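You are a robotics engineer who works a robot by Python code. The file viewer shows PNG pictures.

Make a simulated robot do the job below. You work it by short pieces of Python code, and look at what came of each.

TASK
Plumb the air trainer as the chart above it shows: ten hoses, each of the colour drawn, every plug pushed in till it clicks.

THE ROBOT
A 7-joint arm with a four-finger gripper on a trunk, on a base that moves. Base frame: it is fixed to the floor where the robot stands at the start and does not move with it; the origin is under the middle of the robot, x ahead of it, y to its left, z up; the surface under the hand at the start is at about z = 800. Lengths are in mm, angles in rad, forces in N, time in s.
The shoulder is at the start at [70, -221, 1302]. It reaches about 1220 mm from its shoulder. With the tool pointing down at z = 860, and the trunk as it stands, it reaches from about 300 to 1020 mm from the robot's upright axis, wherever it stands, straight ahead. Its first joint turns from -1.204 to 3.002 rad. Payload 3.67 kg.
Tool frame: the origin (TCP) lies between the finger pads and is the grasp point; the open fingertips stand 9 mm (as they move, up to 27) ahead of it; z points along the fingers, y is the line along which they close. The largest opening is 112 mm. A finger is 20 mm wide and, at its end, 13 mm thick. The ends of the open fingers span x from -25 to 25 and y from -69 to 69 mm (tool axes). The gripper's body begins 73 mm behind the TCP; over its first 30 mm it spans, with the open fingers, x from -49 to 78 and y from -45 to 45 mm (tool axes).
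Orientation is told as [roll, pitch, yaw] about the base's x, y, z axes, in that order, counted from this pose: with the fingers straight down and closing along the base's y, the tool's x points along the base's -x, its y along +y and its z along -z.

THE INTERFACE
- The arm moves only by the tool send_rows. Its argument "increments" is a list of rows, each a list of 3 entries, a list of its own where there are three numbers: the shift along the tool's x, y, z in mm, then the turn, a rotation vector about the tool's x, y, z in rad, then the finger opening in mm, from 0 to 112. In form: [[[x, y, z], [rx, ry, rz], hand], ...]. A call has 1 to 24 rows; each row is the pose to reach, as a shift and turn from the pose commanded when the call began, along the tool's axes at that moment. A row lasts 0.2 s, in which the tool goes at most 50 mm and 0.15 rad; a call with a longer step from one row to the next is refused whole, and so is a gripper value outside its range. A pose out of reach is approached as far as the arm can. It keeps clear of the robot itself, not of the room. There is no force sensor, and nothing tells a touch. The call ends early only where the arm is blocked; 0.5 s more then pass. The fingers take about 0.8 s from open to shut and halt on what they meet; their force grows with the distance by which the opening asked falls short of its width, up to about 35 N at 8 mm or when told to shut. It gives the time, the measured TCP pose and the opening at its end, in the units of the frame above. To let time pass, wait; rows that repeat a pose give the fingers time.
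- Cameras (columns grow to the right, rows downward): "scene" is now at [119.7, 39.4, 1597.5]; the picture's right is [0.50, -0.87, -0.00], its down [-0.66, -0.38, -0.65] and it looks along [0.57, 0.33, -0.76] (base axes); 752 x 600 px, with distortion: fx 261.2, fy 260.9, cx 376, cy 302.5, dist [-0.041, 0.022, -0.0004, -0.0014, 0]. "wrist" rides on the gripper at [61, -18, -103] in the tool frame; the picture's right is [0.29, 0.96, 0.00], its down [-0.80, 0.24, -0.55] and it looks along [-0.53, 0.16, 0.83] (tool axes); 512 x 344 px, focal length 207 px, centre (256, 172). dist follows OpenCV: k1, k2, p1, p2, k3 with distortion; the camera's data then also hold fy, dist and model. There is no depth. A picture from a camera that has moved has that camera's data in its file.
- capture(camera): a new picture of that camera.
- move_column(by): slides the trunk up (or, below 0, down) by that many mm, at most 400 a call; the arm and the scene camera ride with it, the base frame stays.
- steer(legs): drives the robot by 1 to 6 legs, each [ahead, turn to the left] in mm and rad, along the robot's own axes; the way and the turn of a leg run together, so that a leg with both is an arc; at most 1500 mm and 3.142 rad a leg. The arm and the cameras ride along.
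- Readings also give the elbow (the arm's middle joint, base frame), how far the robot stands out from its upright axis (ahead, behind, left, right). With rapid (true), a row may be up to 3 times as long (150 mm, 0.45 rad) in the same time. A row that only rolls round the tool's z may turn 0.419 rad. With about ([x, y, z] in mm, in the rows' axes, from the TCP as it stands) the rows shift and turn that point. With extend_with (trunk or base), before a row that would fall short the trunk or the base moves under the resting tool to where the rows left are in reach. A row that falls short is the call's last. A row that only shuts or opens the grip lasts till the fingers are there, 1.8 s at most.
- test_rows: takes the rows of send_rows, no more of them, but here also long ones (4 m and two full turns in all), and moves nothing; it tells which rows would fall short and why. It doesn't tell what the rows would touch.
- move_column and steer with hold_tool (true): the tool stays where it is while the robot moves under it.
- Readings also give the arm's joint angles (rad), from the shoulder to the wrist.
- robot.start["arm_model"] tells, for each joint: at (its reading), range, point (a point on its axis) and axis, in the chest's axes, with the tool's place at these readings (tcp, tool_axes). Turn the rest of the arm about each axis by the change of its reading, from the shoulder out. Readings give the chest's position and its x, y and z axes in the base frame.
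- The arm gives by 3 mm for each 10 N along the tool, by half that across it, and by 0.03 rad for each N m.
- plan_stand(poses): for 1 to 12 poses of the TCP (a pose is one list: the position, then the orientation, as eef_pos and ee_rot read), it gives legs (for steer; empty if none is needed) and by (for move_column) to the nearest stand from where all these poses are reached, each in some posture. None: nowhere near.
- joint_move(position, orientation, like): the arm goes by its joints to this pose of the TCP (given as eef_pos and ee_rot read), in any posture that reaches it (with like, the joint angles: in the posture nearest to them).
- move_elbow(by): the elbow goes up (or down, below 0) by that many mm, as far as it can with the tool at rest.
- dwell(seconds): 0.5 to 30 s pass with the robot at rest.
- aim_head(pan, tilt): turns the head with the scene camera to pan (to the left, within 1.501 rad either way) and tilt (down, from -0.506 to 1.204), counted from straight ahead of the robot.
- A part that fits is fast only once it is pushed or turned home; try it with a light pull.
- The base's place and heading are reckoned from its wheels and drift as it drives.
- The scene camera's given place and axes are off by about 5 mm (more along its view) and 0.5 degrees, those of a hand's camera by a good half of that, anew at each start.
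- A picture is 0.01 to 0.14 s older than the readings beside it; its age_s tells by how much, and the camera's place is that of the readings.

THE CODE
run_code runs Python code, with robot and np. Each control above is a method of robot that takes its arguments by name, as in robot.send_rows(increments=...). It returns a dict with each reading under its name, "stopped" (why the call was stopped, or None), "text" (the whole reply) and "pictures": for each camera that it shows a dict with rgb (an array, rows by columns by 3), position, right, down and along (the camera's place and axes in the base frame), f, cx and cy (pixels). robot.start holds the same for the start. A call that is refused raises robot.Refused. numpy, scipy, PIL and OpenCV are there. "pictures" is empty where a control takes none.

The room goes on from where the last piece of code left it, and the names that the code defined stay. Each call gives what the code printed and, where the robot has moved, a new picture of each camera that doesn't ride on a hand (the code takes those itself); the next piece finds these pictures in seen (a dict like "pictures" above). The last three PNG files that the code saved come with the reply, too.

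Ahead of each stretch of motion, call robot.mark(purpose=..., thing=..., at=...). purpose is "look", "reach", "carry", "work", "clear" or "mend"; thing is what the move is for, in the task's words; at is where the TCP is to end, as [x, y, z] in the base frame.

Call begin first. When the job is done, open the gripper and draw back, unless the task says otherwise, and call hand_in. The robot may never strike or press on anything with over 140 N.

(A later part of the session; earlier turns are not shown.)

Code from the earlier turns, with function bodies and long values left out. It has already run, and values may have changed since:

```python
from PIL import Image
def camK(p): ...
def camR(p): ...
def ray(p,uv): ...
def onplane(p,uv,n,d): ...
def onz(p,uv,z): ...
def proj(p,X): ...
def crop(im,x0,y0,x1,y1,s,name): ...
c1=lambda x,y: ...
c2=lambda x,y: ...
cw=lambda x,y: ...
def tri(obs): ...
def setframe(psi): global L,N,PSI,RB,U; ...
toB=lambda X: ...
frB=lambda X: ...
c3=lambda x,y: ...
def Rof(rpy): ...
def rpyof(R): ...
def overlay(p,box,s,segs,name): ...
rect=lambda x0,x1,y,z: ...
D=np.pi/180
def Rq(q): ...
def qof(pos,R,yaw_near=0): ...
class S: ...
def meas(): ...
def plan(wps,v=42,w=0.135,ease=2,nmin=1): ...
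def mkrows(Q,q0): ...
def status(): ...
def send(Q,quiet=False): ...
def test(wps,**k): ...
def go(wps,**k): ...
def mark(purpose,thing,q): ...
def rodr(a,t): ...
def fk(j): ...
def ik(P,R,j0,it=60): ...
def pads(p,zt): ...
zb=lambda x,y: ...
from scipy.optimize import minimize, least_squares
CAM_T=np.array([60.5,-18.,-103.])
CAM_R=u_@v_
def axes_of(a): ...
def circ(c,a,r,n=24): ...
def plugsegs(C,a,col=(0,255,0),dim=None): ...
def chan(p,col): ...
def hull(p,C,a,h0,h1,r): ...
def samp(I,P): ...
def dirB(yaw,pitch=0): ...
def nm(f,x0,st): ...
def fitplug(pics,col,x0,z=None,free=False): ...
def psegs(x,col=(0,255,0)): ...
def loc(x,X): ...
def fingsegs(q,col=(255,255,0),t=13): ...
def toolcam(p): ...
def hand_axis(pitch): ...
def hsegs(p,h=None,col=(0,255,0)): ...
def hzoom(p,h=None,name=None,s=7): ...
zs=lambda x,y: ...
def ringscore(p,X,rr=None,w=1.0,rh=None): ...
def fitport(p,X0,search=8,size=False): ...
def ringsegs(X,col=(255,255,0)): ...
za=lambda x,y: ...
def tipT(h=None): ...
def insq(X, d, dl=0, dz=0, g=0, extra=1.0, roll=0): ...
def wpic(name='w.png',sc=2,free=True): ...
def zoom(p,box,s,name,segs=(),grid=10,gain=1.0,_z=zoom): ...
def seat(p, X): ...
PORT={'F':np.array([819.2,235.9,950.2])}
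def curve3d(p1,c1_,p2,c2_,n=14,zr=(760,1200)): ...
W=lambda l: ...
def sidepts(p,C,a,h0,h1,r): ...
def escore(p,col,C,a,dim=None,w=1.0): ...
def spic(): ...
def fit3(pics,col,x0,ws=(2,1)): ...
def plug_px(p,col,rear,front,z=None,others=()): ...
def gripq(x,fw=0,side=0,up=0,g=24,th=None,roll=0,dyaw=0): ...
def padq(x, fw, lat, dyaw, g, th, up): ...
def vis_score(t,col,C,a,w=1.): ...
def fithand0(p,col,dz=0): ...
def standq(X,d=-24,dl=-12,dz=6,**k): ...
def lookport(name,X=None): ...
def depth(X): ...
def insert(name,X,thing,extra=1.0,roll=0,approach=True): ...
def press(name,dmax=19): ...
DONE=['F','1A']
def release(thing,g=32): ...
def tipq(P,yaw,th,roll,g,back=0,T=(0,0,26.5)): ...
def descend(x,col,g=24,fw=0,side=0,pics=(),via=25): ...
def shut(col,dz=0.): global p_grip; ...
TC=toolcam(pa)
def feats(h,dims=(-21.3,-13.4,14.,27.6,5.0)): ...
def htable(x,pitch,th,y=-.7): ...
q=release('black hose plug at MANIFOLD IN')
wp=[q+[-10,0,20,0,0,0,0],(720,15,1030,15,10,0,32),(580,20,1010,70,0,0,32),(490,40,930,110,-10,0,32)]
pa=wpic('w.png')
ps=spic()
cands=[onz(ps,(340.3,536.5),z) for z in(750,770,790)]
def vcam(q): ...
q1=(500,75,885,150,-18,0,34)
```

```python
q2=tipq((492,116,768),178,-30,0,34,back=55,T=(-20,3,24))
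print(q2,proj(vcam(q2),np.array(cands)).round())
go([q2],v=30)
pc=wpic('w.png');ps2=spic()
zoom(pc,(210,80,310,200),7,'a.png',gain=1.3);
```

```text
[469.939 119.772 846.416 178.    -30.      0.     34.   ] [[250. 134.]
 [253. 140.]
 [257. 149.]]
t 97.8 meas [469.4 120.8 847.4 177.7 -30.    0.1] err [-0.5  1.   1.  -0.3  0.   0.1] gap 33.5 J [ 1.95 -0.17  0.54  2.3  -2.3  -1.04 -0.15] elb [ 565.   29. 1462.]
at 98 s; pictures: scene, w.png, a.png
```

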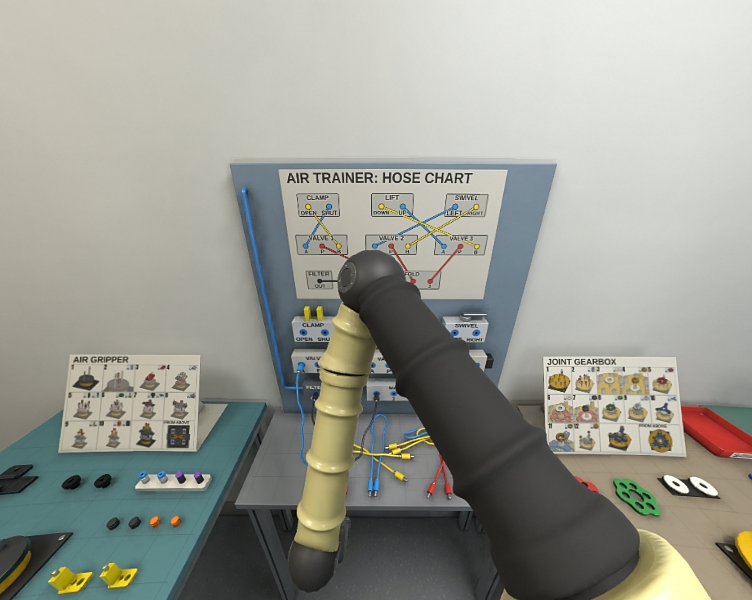

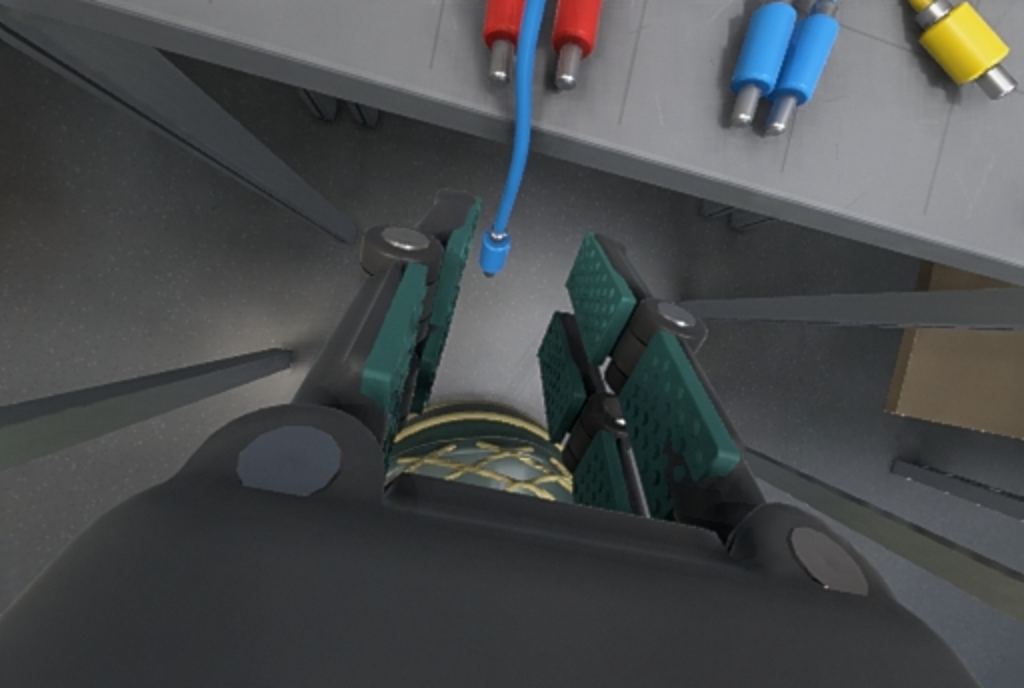

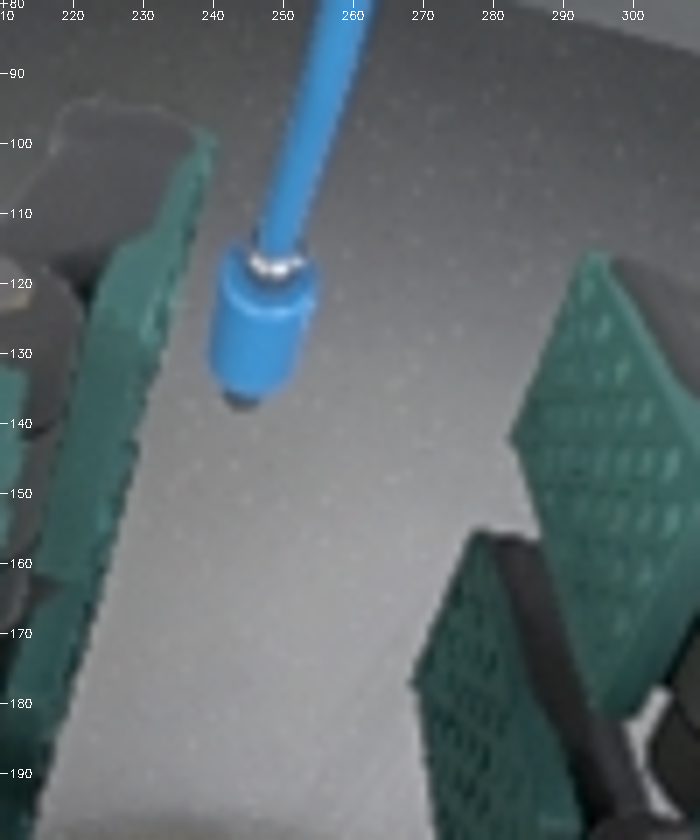

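```python
def hscore(p,col,C,a,w=1.0):
    P,Nn=hull(p,C,a,-14,14,7.8);I=chan(p,col);return np.mean(samp(I,P-w*Nn)-samp(I,P+w*Nn))
def fith(pics,col,x0,ws=(2,1),wt=None):
    x=np.array(x0,float);wt=wt or [1]*len(pics)
    for w in ws: x,v=nm(lambda x:-sum(k*hscore(p,col,frB(x[:3]),dirB(x[3],x[4]),w=w) for p,k in zip(pics,wt)),x,[1.5,1,2,4,4])
    print('plugh',x.round(1),round(-v/sum(wt),1));return x
c,e=tri([(pc,(247,126)),(ps,(340.3,536.5))]);print(toB(c),e)
x=fith([pc,ps],'b',np.r_[toB(c),180,-60]);x_=fith([pc],'b',x,ws=(1,))
Image.fromarray(np.hstack([zoom(pc,(225,100,275,150),10,None,psegs(x)),zoom(ps,(315,510,365,560),10,None,psegs(x))])).save('a.png')
```

```text
[510.025 120.938 721.151] [array([ 0.1, -0. ]), array([-0.,  0.])]
plugh [511.3 121.4 719.8 191.7 -71.7] 55.0
plugh [511.4 121.5 719.5 189.9 -70.1] 59.1
at 98 s; pictures: a.png
```

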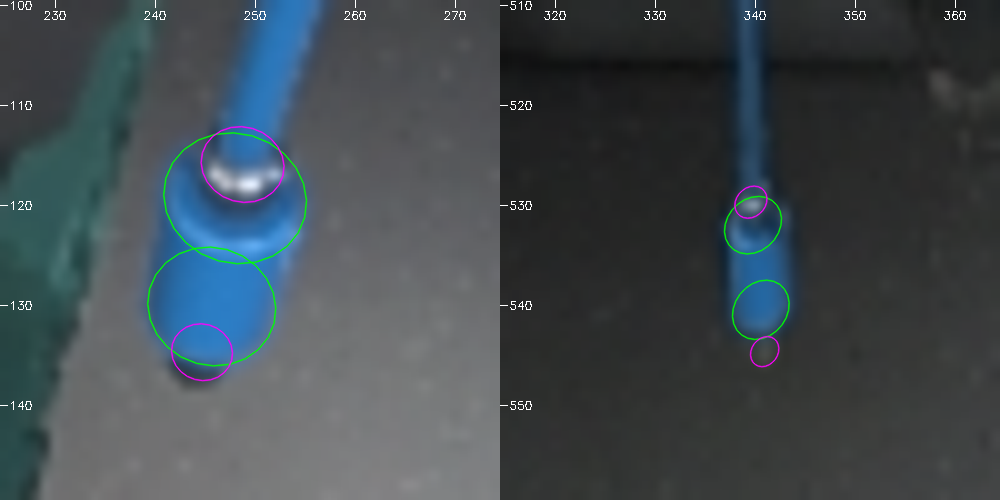

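```python
def airq(x,th_rel,g,back=0,T=(-23,0,20),yaw=None):
    # hand whose x-z plane holds the plug's axis
    a=dirB(x[3],x[4]);yaw=x[3] if yaw is None else yaw
    h=dirB(yaw+90,0);y=h-a*(h@a);y/=np.linalg.norm(y);dn=np.cross(y,a)
    zt=np.cos(th_rel*D)*dn+np.sin(th_rel*D)*a;R=np.array([np.cross(y,zt),y,zt]).T
    P=frB(x[:3])-R@(np.array(T,float)+[0,0,back]);return np.r_[qof(P,R,yaw),g]
xb=np.array([511,121.4,720,186,-67])
qa=airq(xb,13,34,back=32,yaw=180);qg=airq(xb,13,34,yaw=180);print(qa,qg)
test([qa,qg])
```

```text
[482.342 122.793 769.09  180.911 -54.096   2.156  34.   ] [508.27  122.499 750.337 180.911 -54.096   2.156  34.   ]
6 rows; every row is in reach
at 98 s; pictures: scene
```

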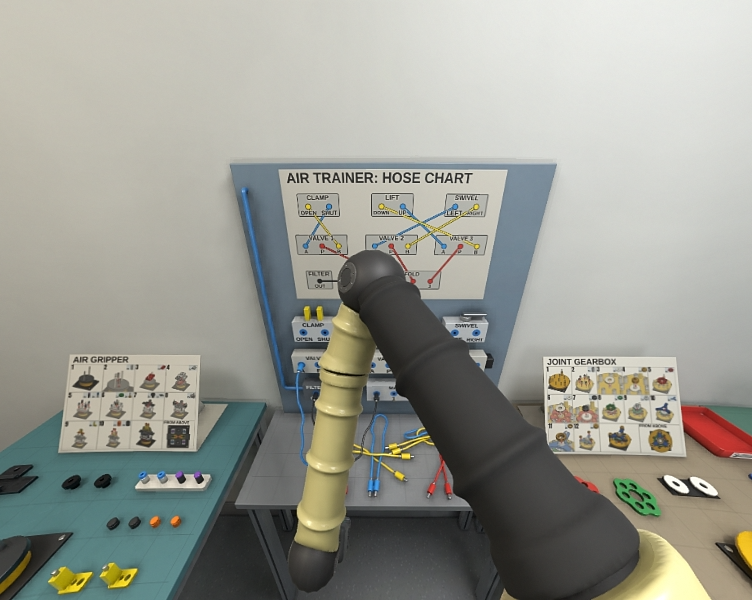

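```python
go([qa],v=30)
pd=wpic('w.png')
x=fith([pc,pd],'b',xb);x_=fit3([pd],'b',x,ws=(1,))
Image.fromarray(np.hstack([zoom(pc,(225,100,275,160),10,None,psegs(x)),zoom(pd,(215,130,285,190),10,None,psegs(x))])).save('a.png')
```

```text
t 99.2 meas [482.7 122.4 767.6 181.1 -54.1   2.3] err [ 0.3 -0.3 -1.5  0.1  0.   0.1] gap 33.5 J [ 1.62 -0.25  0.45  2.14 -2.47 -1.61 -0.11] elb [ 574.   70. 1292.] 
plugh [512.  121.5 716.3 190.2 -70.1] 40.0
plug3 [514.2 121.6 715.3 185.8 -62.3] 26.7
at 99 s; pictures: scene, w.png, a.png
```

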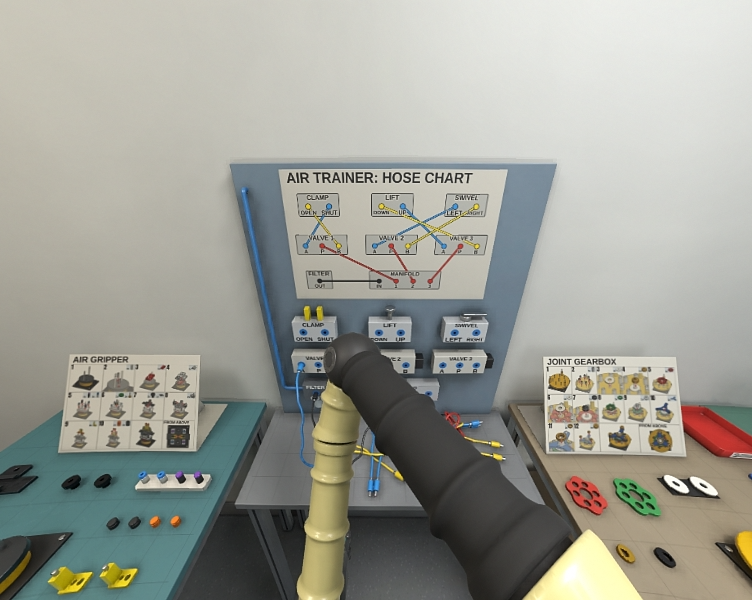

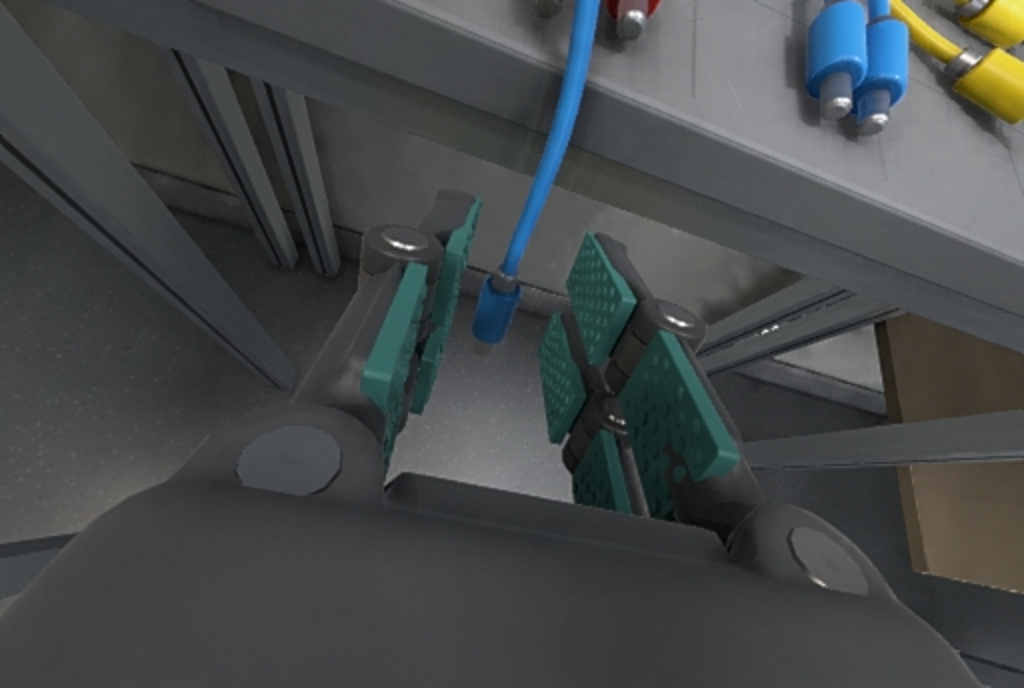

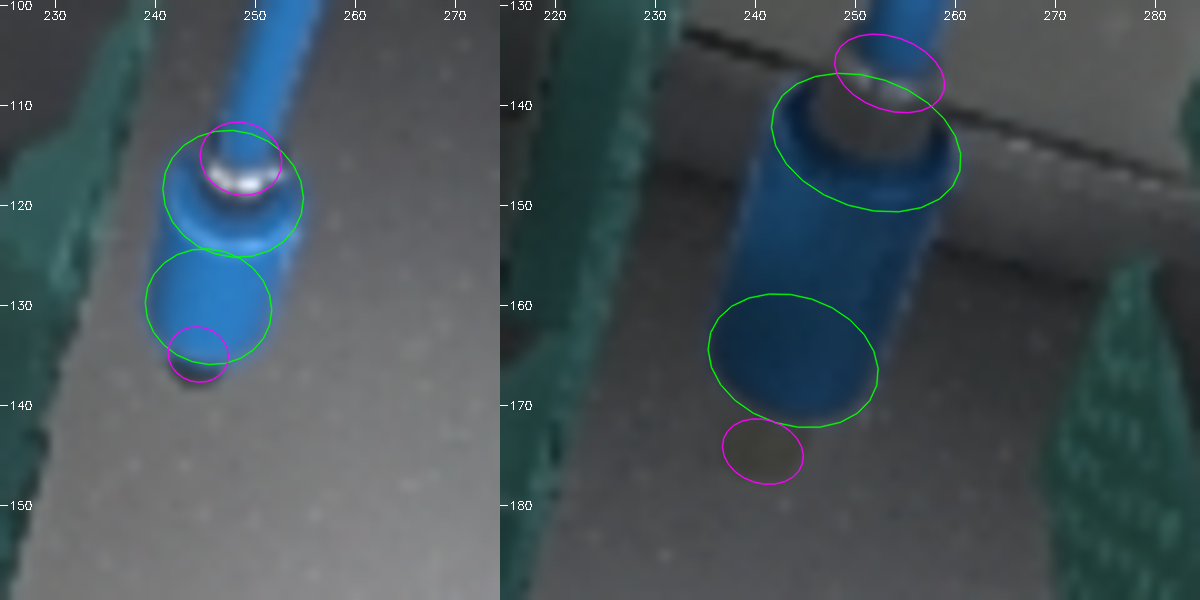

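```python
xb=np.array([512,121.5,717.3,187,-67])
qg=airq(xb,13,30,yaw=180)
go([qg],v=15,ease=1)
pe=wpic(None)
x=fith([pc,pd,pe],'b',xb,ws=(1,));print('in tool',pe['R'].T@(frB(x[:3])-pe['tcp']))
I1=zoom(pe,(220,140,280,220),10,None,psegs(x),gain=1.6)
send([np.r_[S.q,0]]);p_grip=wpic(None);S.col='b'
Image.fromarray(np.hstack([I1,zoom(p_grip,(220,140,280,220),10,None,gain=1.6)])).save('a.png')
```

```text
t 100.5 meas [507.9 120.9 748.1 180.9 -54.1   2.8] err [-1.3 -1.9  0.5 -0.2  0.1  0.2] gap 29.5 J [ 1.61 -0.23  0.42  2.09 -2.49 -1.55 -0.14] elb [ 575.   62. 1287.] 
plugh [512.  121.5 716.7 189.9 -70. ] 32.6
in tool [-23.634  -0.412  20.903]
t 101.0 meas [508.1 120.9 747.9 180.9 -54.1   2.8] err [-1.2 -1.8  0.3 -0.2  0.1  0.2] gap 15.5 J [ 1.61 -0.23  0.42  2.09 -2.49 -1.55 -0.14] elb [ 575.   62. 1287.]
at 101 s; pictures: scene, a.png
```

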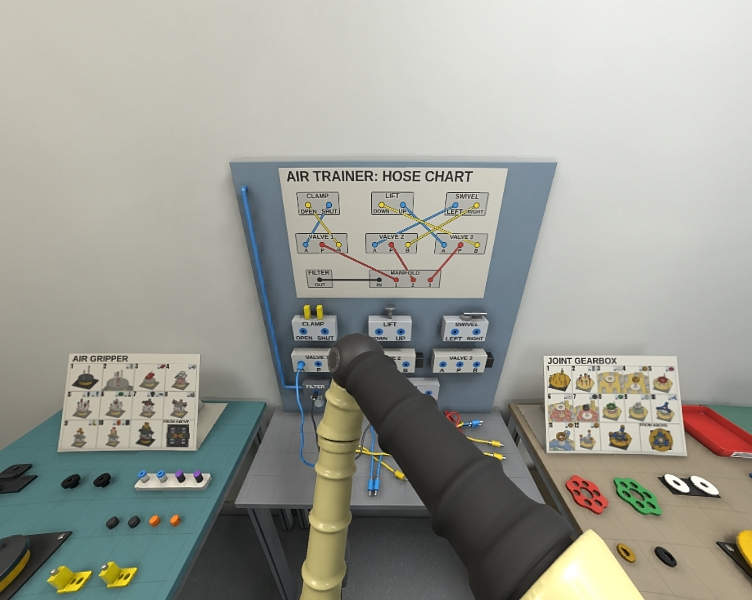

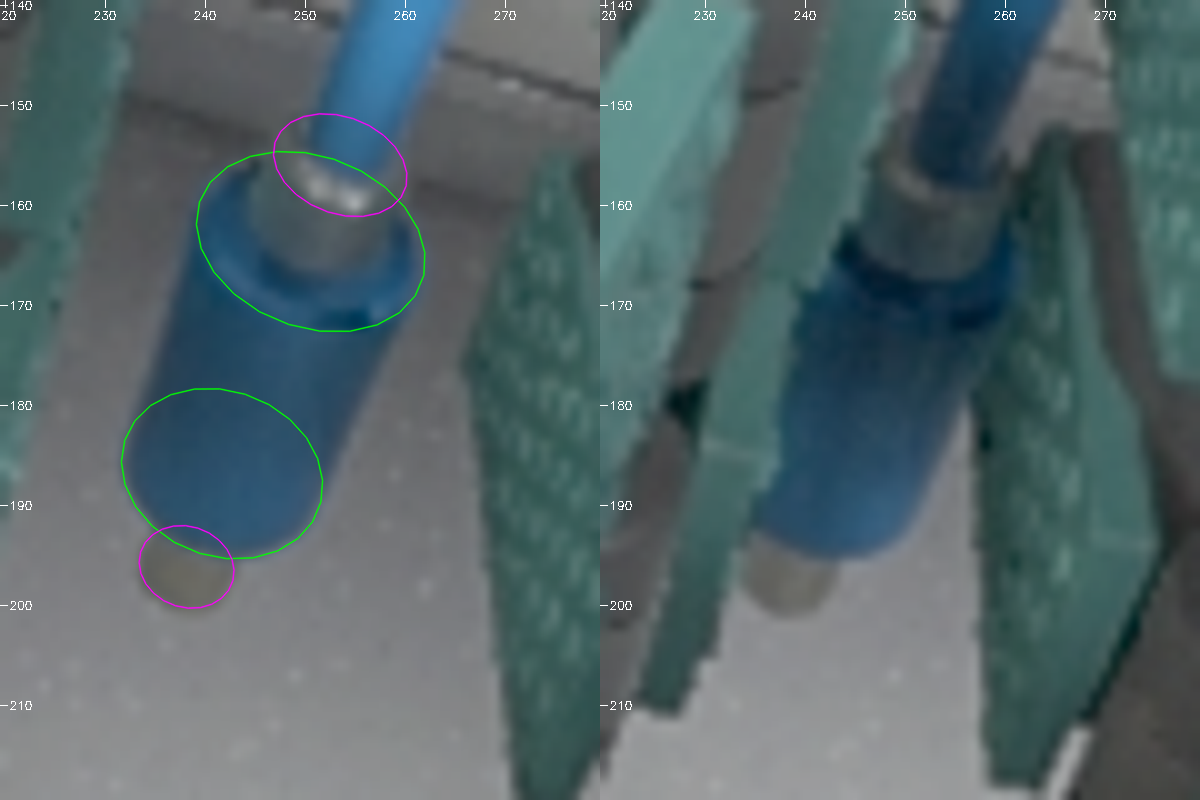

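```python
def fitf(f,zf,y=-.6):
    f=np.array(f,float);m=~np.isnan(f);off=np.array([.2,.4,-.7,.2,-.1])
    r=least_squares(lambda v:(feats(np.array([v[0],y,zf(v[0],v[1]),v[1]]))-off-f)[m],[-24,10]);S.hand=np.array([r.x[0],y,zf(*r.x),r.x[1]]);print('hand',S.hand.round(1),r.fun.round(1),'tip',tipT().round(1));return S.hand
fitf([159.3,167.5,172.3,195.4,201.3],lambda x,p:21.0)
X=PORT['C_SHUT']
wp=[(490,122,800,180,-42,0,0),(500,130,930,160,-12,0,0),(560,150,1080,90,5,0,0),(675,166,1205,18,11,0,0),standq(X,extra=0)]
test(wp)
mark('carry','blue hose plug to CLAMP SHUT',insq(X,0))
go(wp)
pa,X2,X3=lookport('C_SHUT')
```

```text
hand [-23.4  -0.6  21.   12.2] [ 0.2  0.1 -0.3  0.  -0. ] tip [-50.7  -0.6  26.9]
29 rows; would fall short: row 24 (row 24: the arm would meet the robot's body; short by 0.0 mm and 0.384 rad; another posture of the arm reaches the last pose; with extend_with the robot looks for a place from which the rows are in reach)
t 108.0 meas [ 740.9  169.7 1222.3    0.2   12.3   -0.2] err [ 0.7 -0.1  0.5 -0.1  0.1 -0.2] gap 15.5 J [ 2.42  0.25  0.71  1.77 -0.98 -0.95  1.28] elb [ 496. -205. 1662.] 
C_SHUT prior [ 819.5  181.5 1200.2] on face [ 819.5  182.2 1199.3] on row [ 818.2  181.9 1200.2] score 93
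hand shift [ 1.1  0.3 -3.7] 26
at 108 s; pictures: scene, w.png, a.png
```

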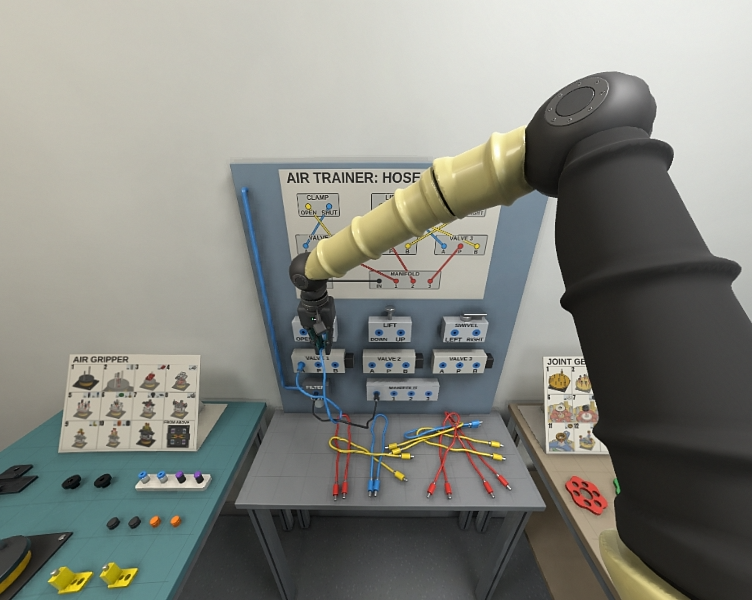

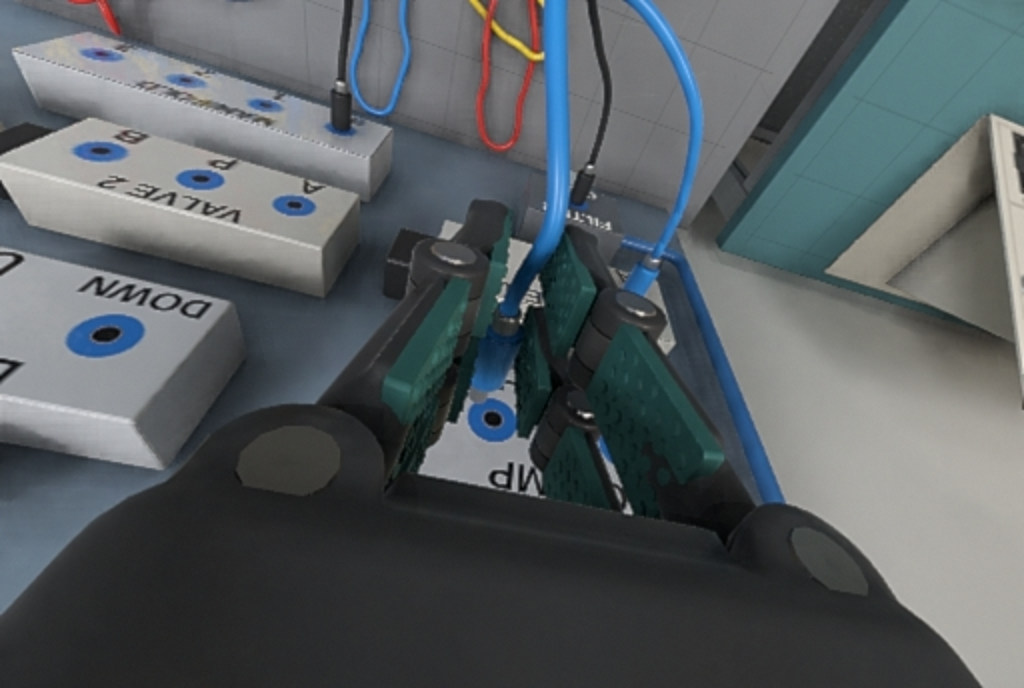

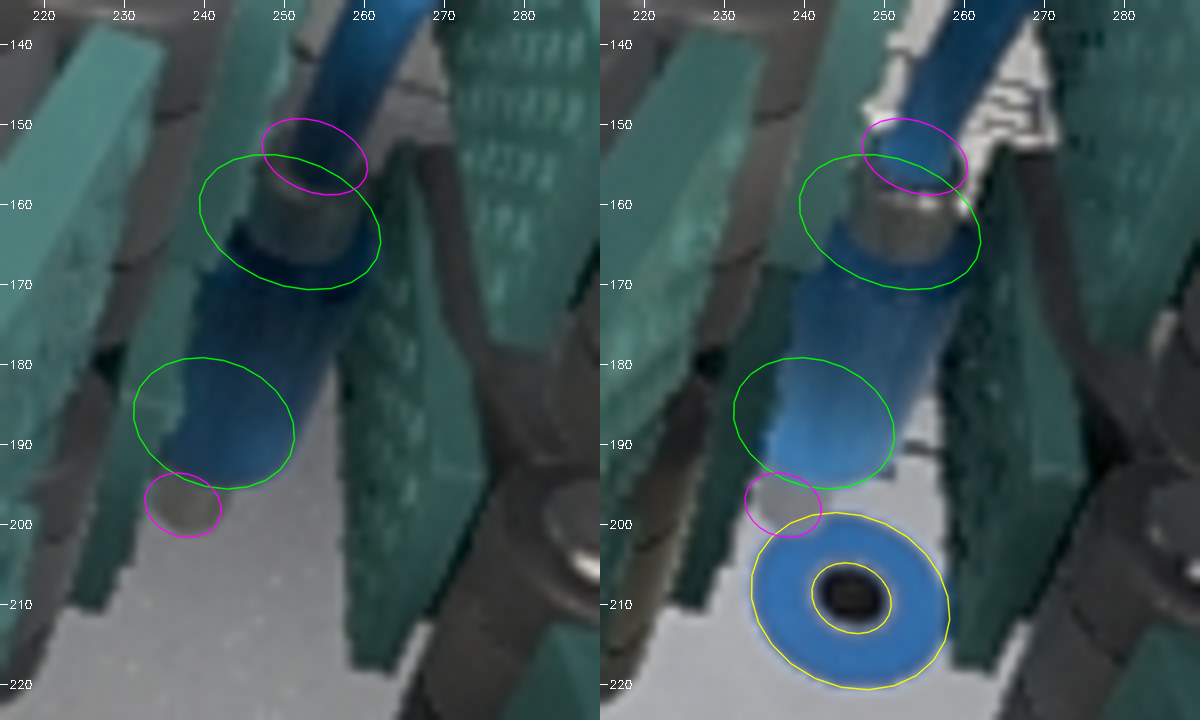

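```python
insert('C_SHUT',np.array([819.0,182.,1199.7]),'blue hose plug into CLAMP SHUT',extra=.4)
```

```text
entry: tip at [ 3.4  0.  -0.2]
pressed: tip at [14.7  0.8 -1. ] seat (np.float64(12.5), np.float64(35.7)) tilt err -0.8
pulled to 10.9 : tip at [14.7  0.8 -0.9] seat (np.float64(12.5), np.float64(33.0))
HOLDS port est [ 821.2  182.8 1198.8]
at 113 s; pictures: scene, a.png
```

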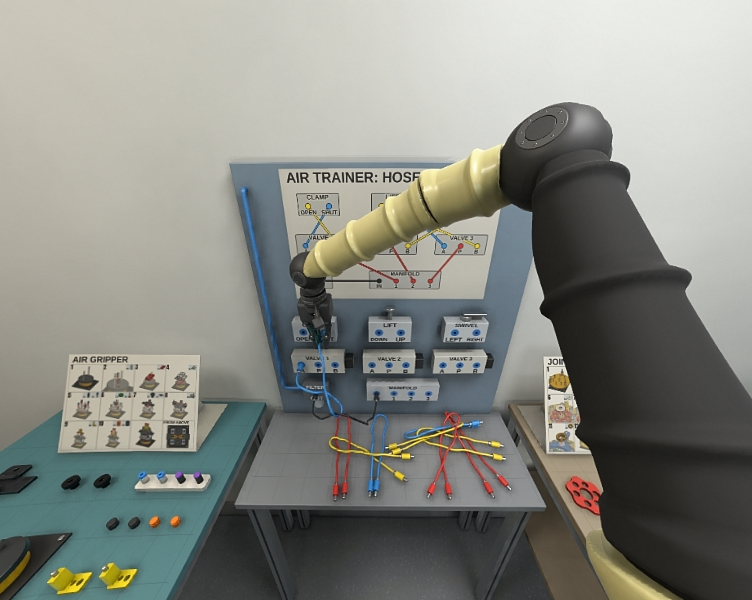

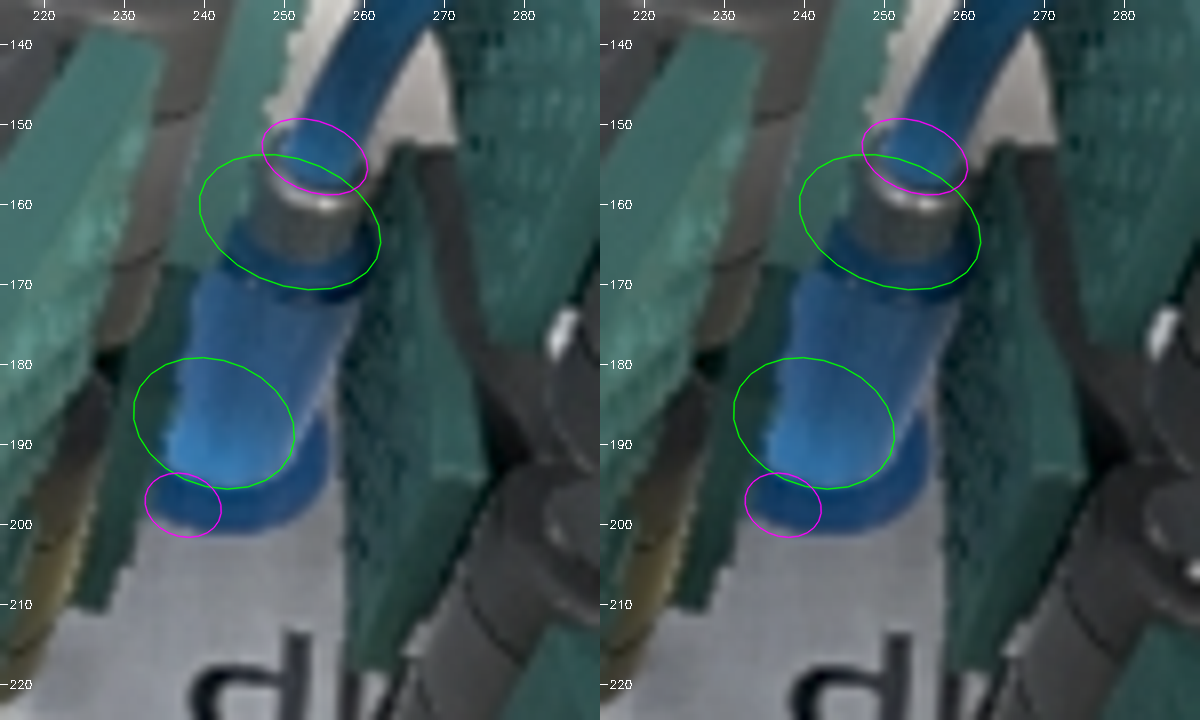

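```python
DONE.append('C_SHUT')
def okrows(wps,**k):
    Q=plan(wps,**k); idx=np.unique(np.linspace(0,len(Q)-1,min(len(Q),24)).round().astype(int))
    r=robot.test_rows(increments=mkrows(Q[idx],S.q))
    if 'every row' not in r['text']: print(r['text']);return False
    return True
def sgo(wps,**k):
    assert okrows(wps,**k),'out of reach'
    return go(wps,**k)
ps=spic()
zoom(ps,(285,320,445,515),6,'a.png',gain=1.3);
```

```text
at 113 s; pictures: a.png
```

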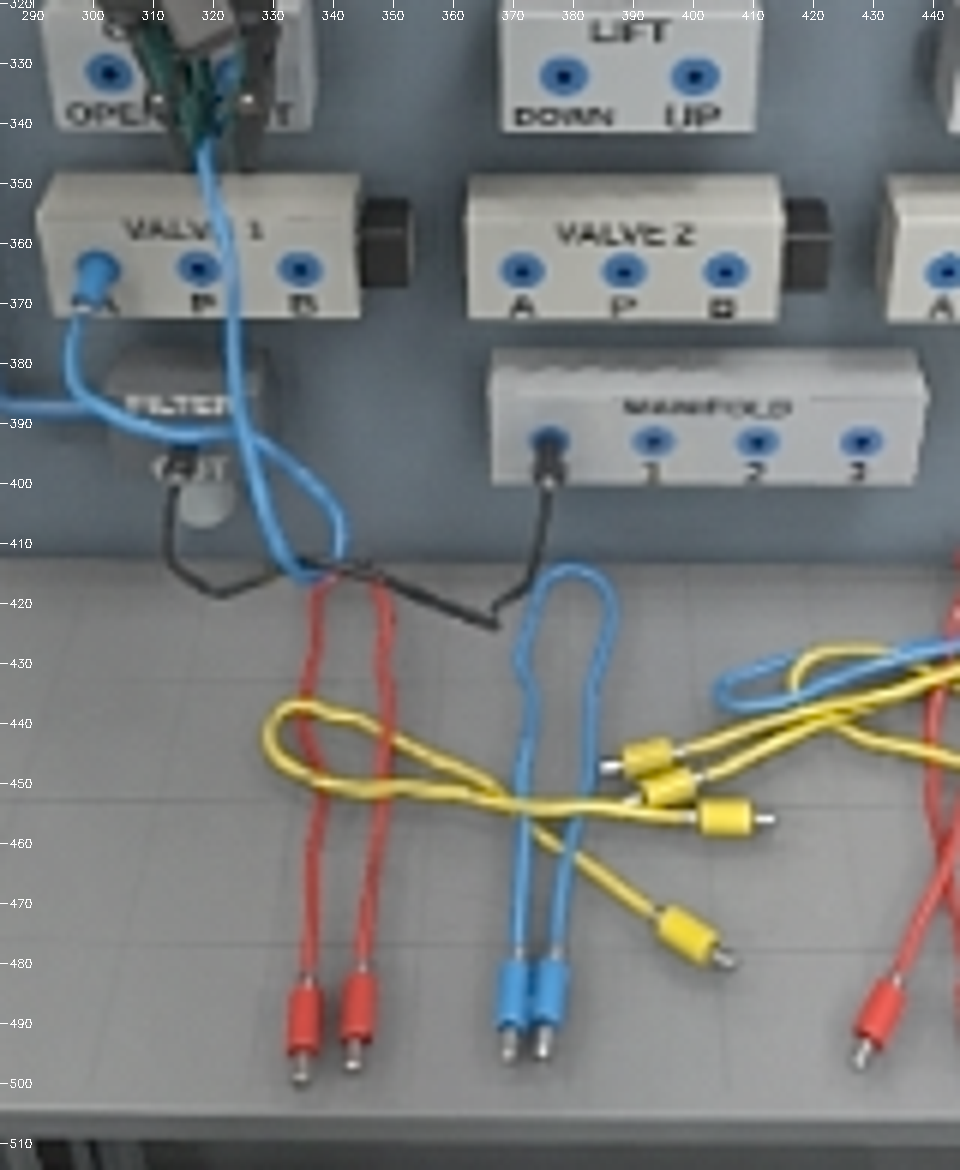

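```python
q=release('blue hose plug at CLAMP SHUT')
mark('reach','second blue hose plug',(620,35,830))
sgo([q+[-10,0,20,0,0,0,0],(715,170,1262,8,10,0,32),(600,90,1200,50,5,0,28),(545,20,1080,100,5,0,24)])
pa=wpic('a.png')
sgo([(545,25,960,160,7,0,20),(575,33,880,178,7,0,20)])
pb=wpic('w.png');ps=spic()
```

```text
t 117.9 meas [ 543.2   19.9 1081.   100.2    5.    -0.2] err [-1.8 -0.1  1.   0.2  0.  -0.2] gap 23.6 J [ 2.25  0.7   0.8   2.32 -1.35 -0.95 -0.13] elb [ 532. -416. 1542.] 
t 120.7 meas [574.7  34.4 880.8 177.9   7.    0.2] err [-0.3  1.4  0.8 -0.1 -0.   0.2] gap 20.5 J [ 1.86  0.58  0.78  2.09 -1.52 -0.89 -1.5 ] elb [ 615. -341. 1404.]
at 121 s; pictures: scene, a.png, w.png
```

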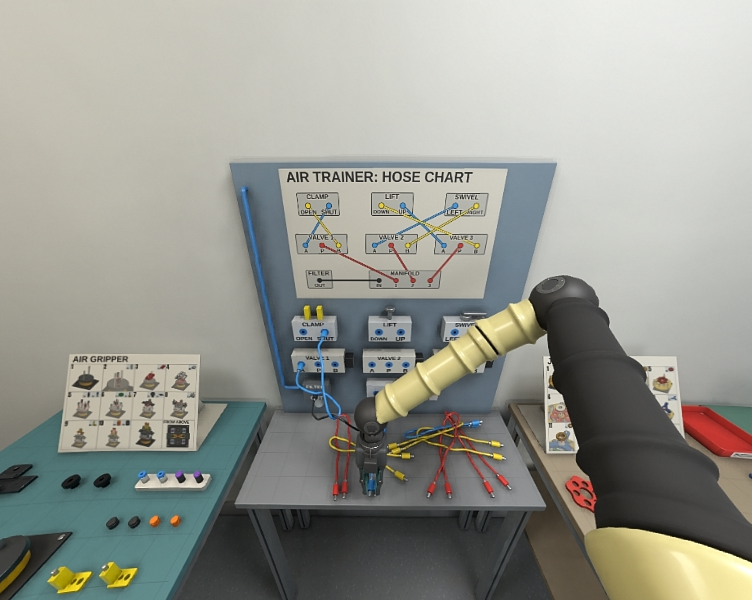

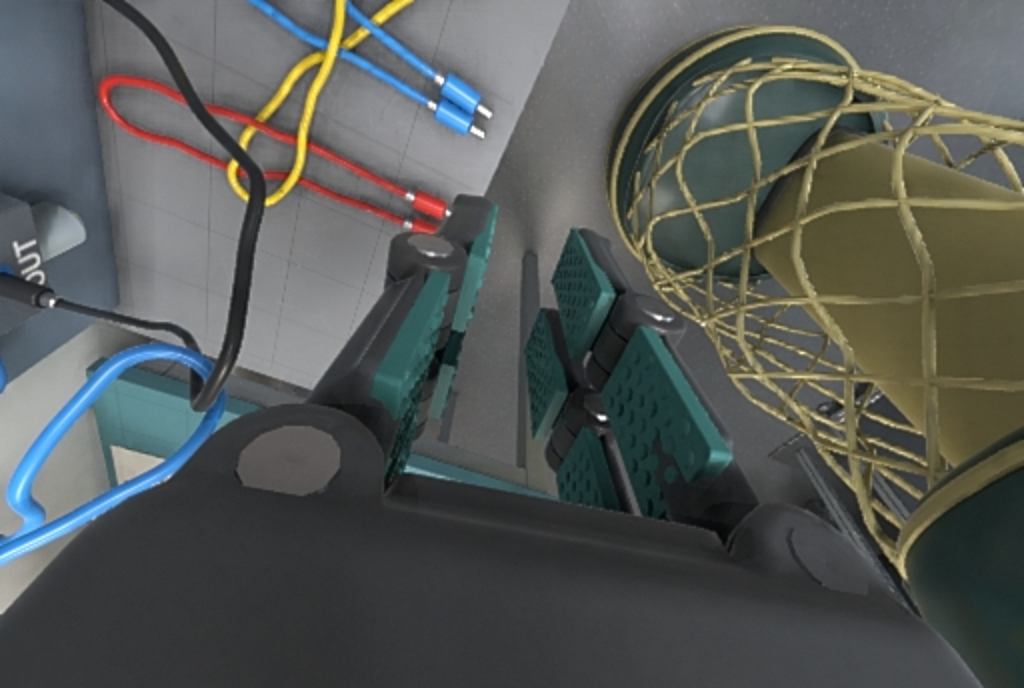

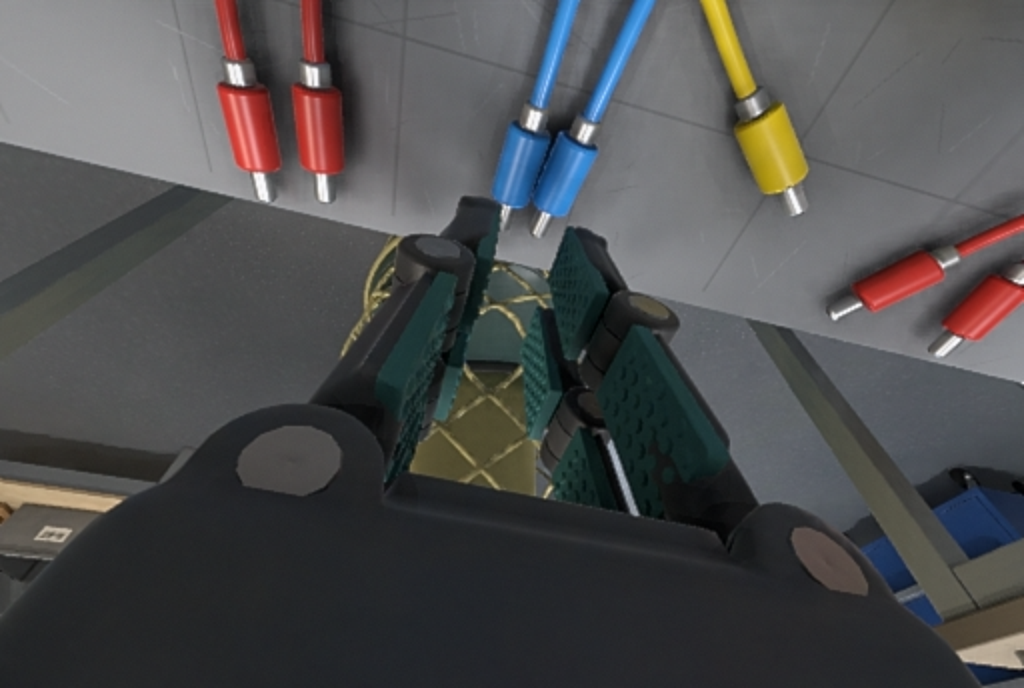

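```python
b2a=plug_px(pb,'b',cw(530,132),cw(511,198));b2b=plug_px(pb,'b',cw(578,145),cw(551,208))
r1a=plug_px(pb,'r',cw(244,88),cw(257,166));r1b=plug_px(pb,'r',cw(317,92),cw(322,168));y1a=plug_px(pb,'y',cw(760,118),cw(785,182))
for uv in [(539,100),(553,50),(568,0),(594,115),(618,60),(645,0)]: print(uv,loc(b2a,onz(pb,cw(*uv),805)).round(1))
for uv in [(425,100),(380,75),(345,55),(437,76),(395,45),(360,20)]: print('far',loc(b2a,onz(pa,cw(*uv),806)).round(1))
print('yellow',[loc(b2a,onz(pa,cw(*uv),803)).round() for uv in [(400,5),(370,28),(345,45),(310,62)]])
bk=curve3d(pa,W([(110,2),(160,45),(205,110),(250,170),(252,230),(235,320),(215,390)]),ps,[(376,400),(374,414),(367,421),(366,424),(355,419),(345,414),(334,413)],n=9,zr=(850,1050));print(bk.round())
qa=gripq(b2a,fw=-24,side=-4,g=14)
zoom(pb,(215,0,345,130),7,'a.png',psegs(b2a)+psegs(b2b)+fingsegs(qa),gain=1.3);
```

```text
plug [598.1  39.9 808.  176.8   0. ] score 43.4
plug [599.2  22.  808.  173.5   0. ] score 52.7
plug [ 585.3  140.3  808.  -175.6    0. ] score 58.2
plug [ 591.5  115.2  808.  -177.2    0. ] score 52.3
plug [ 628.5  -48.1  808.  -125.3    0. ] score 54.2
(539, 100) [-22.6   0.1  -3. ]
(553, 50) [-37.8  -0.5  -3. ]
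(568, 0) [-51.3  -0.7  -3. ]
(594, 115) [-24.3  20.8  -3. ]
(618, 60) [-42.   21.4  -3. ]
(645, 0) [-58.7  22.3  -3. ]
far [-23.6   2.5  -2. ]
far [-59.8   0.6  -2. ]
far [-86.6  -0.4  -2. ]
far [-21.7  21.9  -2. ]
far [-56.2  24.1  -2. ]
far [-82.9  25.3  -2. ]
yellow [array([-62.,  47.,  -5.]), array([-76.,  24.,  -5.]), array([-89.,   5.,  -5.]), array([-109.,  -19.,   -5.])]
[[ 728.   27.  964.    0.]
 [ 745.   50.  914.    0.]
 [ 710.   51.  947.    0.]
 [ 679.   51.  976.    0.]
 [ 652.   50. 1004.    1.]
 [ 630.   45. 1048.    0.]
 [ 632.   70. 1046.    0.]
 [ 633.   97. 1050.    4.]
 [ 637.  133. 1050.    5.]]
at 121 s; pictures: a.png
```

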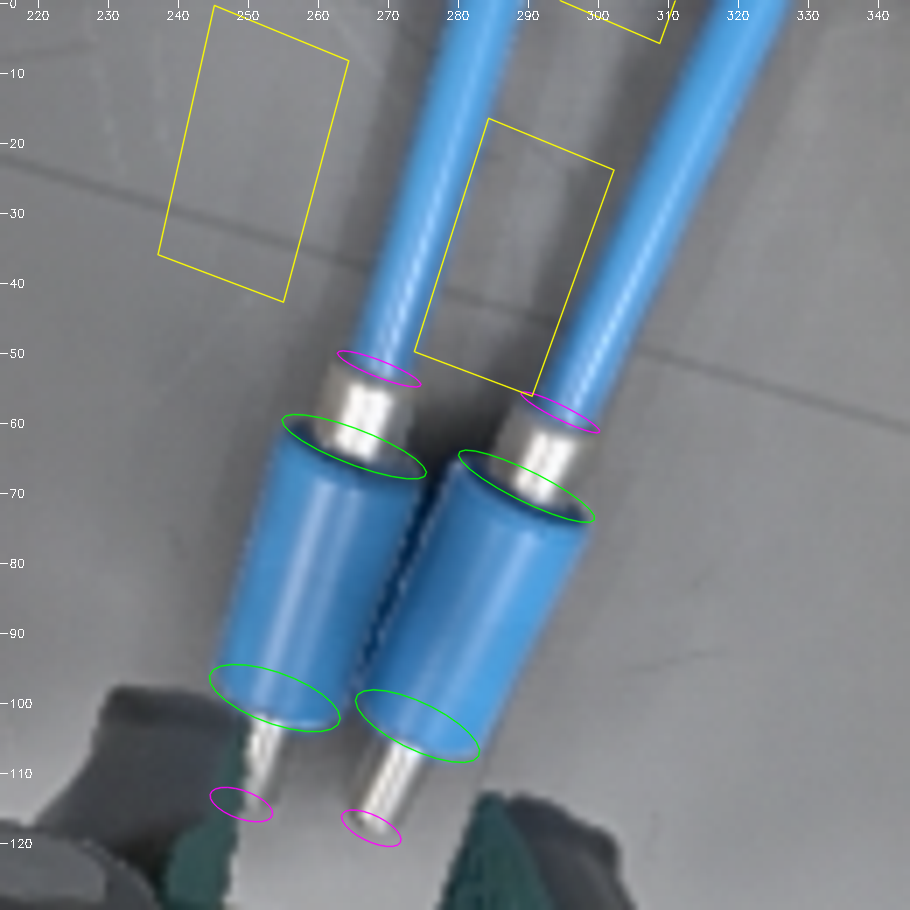

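```python
x=b2a
qa=gripq(x,fw=-23,side=-3,g=14,up=.3)
go([gripq(x,fw=-12,side=-3,g=14,up=26),gripq(x,fw=-22,side=-3,g=14,up=16),qa],v=25)
mark('work','neighbouring blue plug, eased aside',qa)
send([gripq(x,fw=-23,side=3,g=40,up=.3)],quiet=True)
pa=wpic(None,free=False)
send([gripq(x,fw=-21,side=0,g=22,up=.3)])
pc=wpic('w.png',free=False)
x2=fitplug([pc],'b',x[[0,1,3]]);y2=fitplug([pc],'b',(599,5,180));print(loc(x2,frB(y2[:3])))
Image.fromarray(np.hstack([zoom(p,(200,100,340,240),5,None,psegs(x2),gain=1.3) for p in (pa,pc)])).save('a.png')
```

```text
t 122.9 meas [649.6  40.7 828.5 176.7   7.    0. ] err [ 0.6  0.6 -1.1 -0.2  0.   0. ] gap 14.2 J [ 1.76  0.55  0.78  1.88 -1.46 -0.87 -1.65] elb [ 626. -324. 1362.] 
t 125.2 meas [646.6  39.4 830.7 176.8   7.1  -0.1] err [-0.2  2.3  1.1  0.   0.1 -0.1] gap 21.9 J [ 1.76  0.56  0.78  1.89 -1.46 -0.87 -1.65] elb [ 622. -326. 1362.] 
plug [597.2  34.  808.  177.3   0. ] score 55.7
plug [586.1  14.7 808.  176.1   0. ] score 4.2
[10.166 19.829  0.   ]
at 125 s; pictures: scene, w.png, a.png
```

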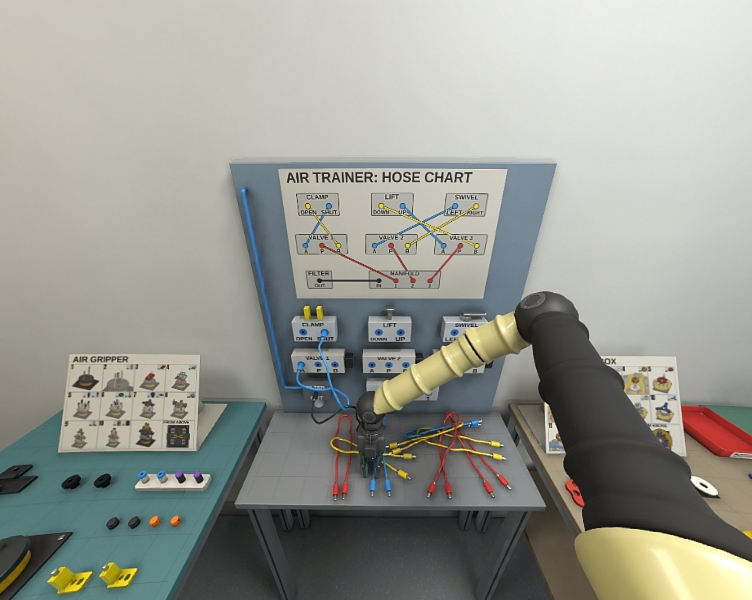

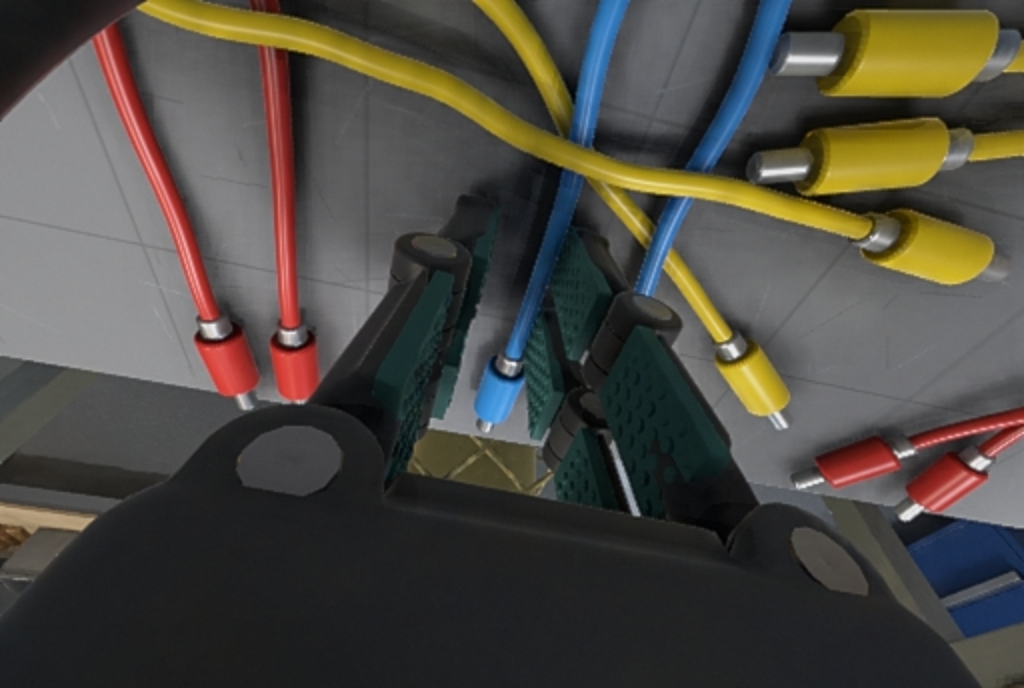

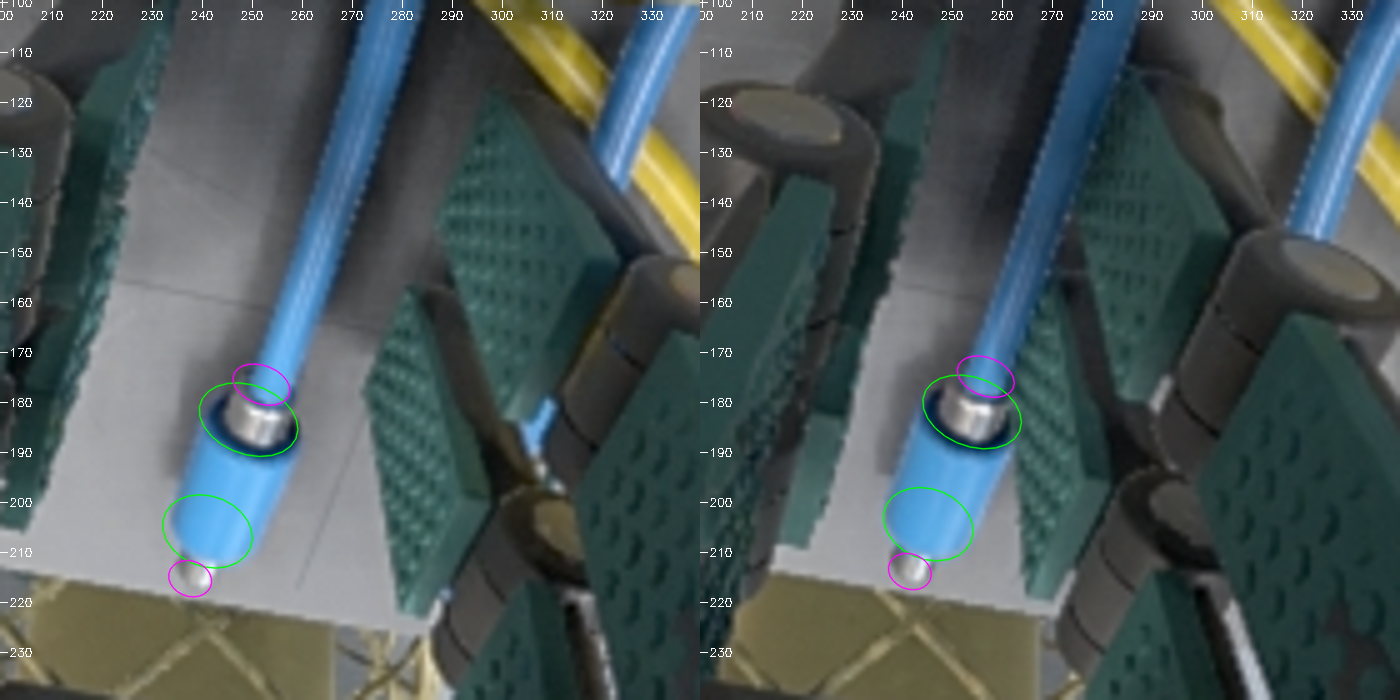

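```python
def slide(x,col,f0=-21,g=23):
    mark('reach','hose plug',gripq(x))
    send([gripq(x,fw=f0+1,g=g,up=.5),gripq(x,fw=f0*.6,g=g,up=.5),gripq(x,fw=f0*.2,g=g,up=.3),gripq(x,g=g,up=-.7),gripq(x,g=g,up=-.7)])
    p=wpic(None,free=False);x2=fitplug([p],col,x[[0,1,3]])
    t=p['R'].T@(frB(x2[:3])-p['tcp']);print('in tool',t.round(1),'dyaw',round(x2[3]-p['q'][3],1))
    S.open=zoom(p,(205,125,300,225),7,None,psegs(x2),gain=1.3);Image.fromarray(S.open).save('a.png');return x2,t
x3,t=slide(x2,'b')
if abs(t[0]+24.5)<2.5 and abs(t[1])<3.5:
    shut('b');zoom(p_grip,(220,140,280,215),11,'b.png',gain=1.4)
```

```text
t 126.5 meas [625.2  33.6 829.4 177.2   6.8   0.1] err [ 0.3  0.9  0.8 -0.  -0.2  0.1] gap 22.6 J [ 1.76  0.56  0.77  1.93 -1.52 -0.86 -1.6 ] elb [ 624. -331. 1366.] 
plug [593.8  32.2 808.  178.2   0. ] score 54.9
in tool [-28.9   3.1  25.5] dyaw 1.0
at 127 s; pictures: scene, a.png
```

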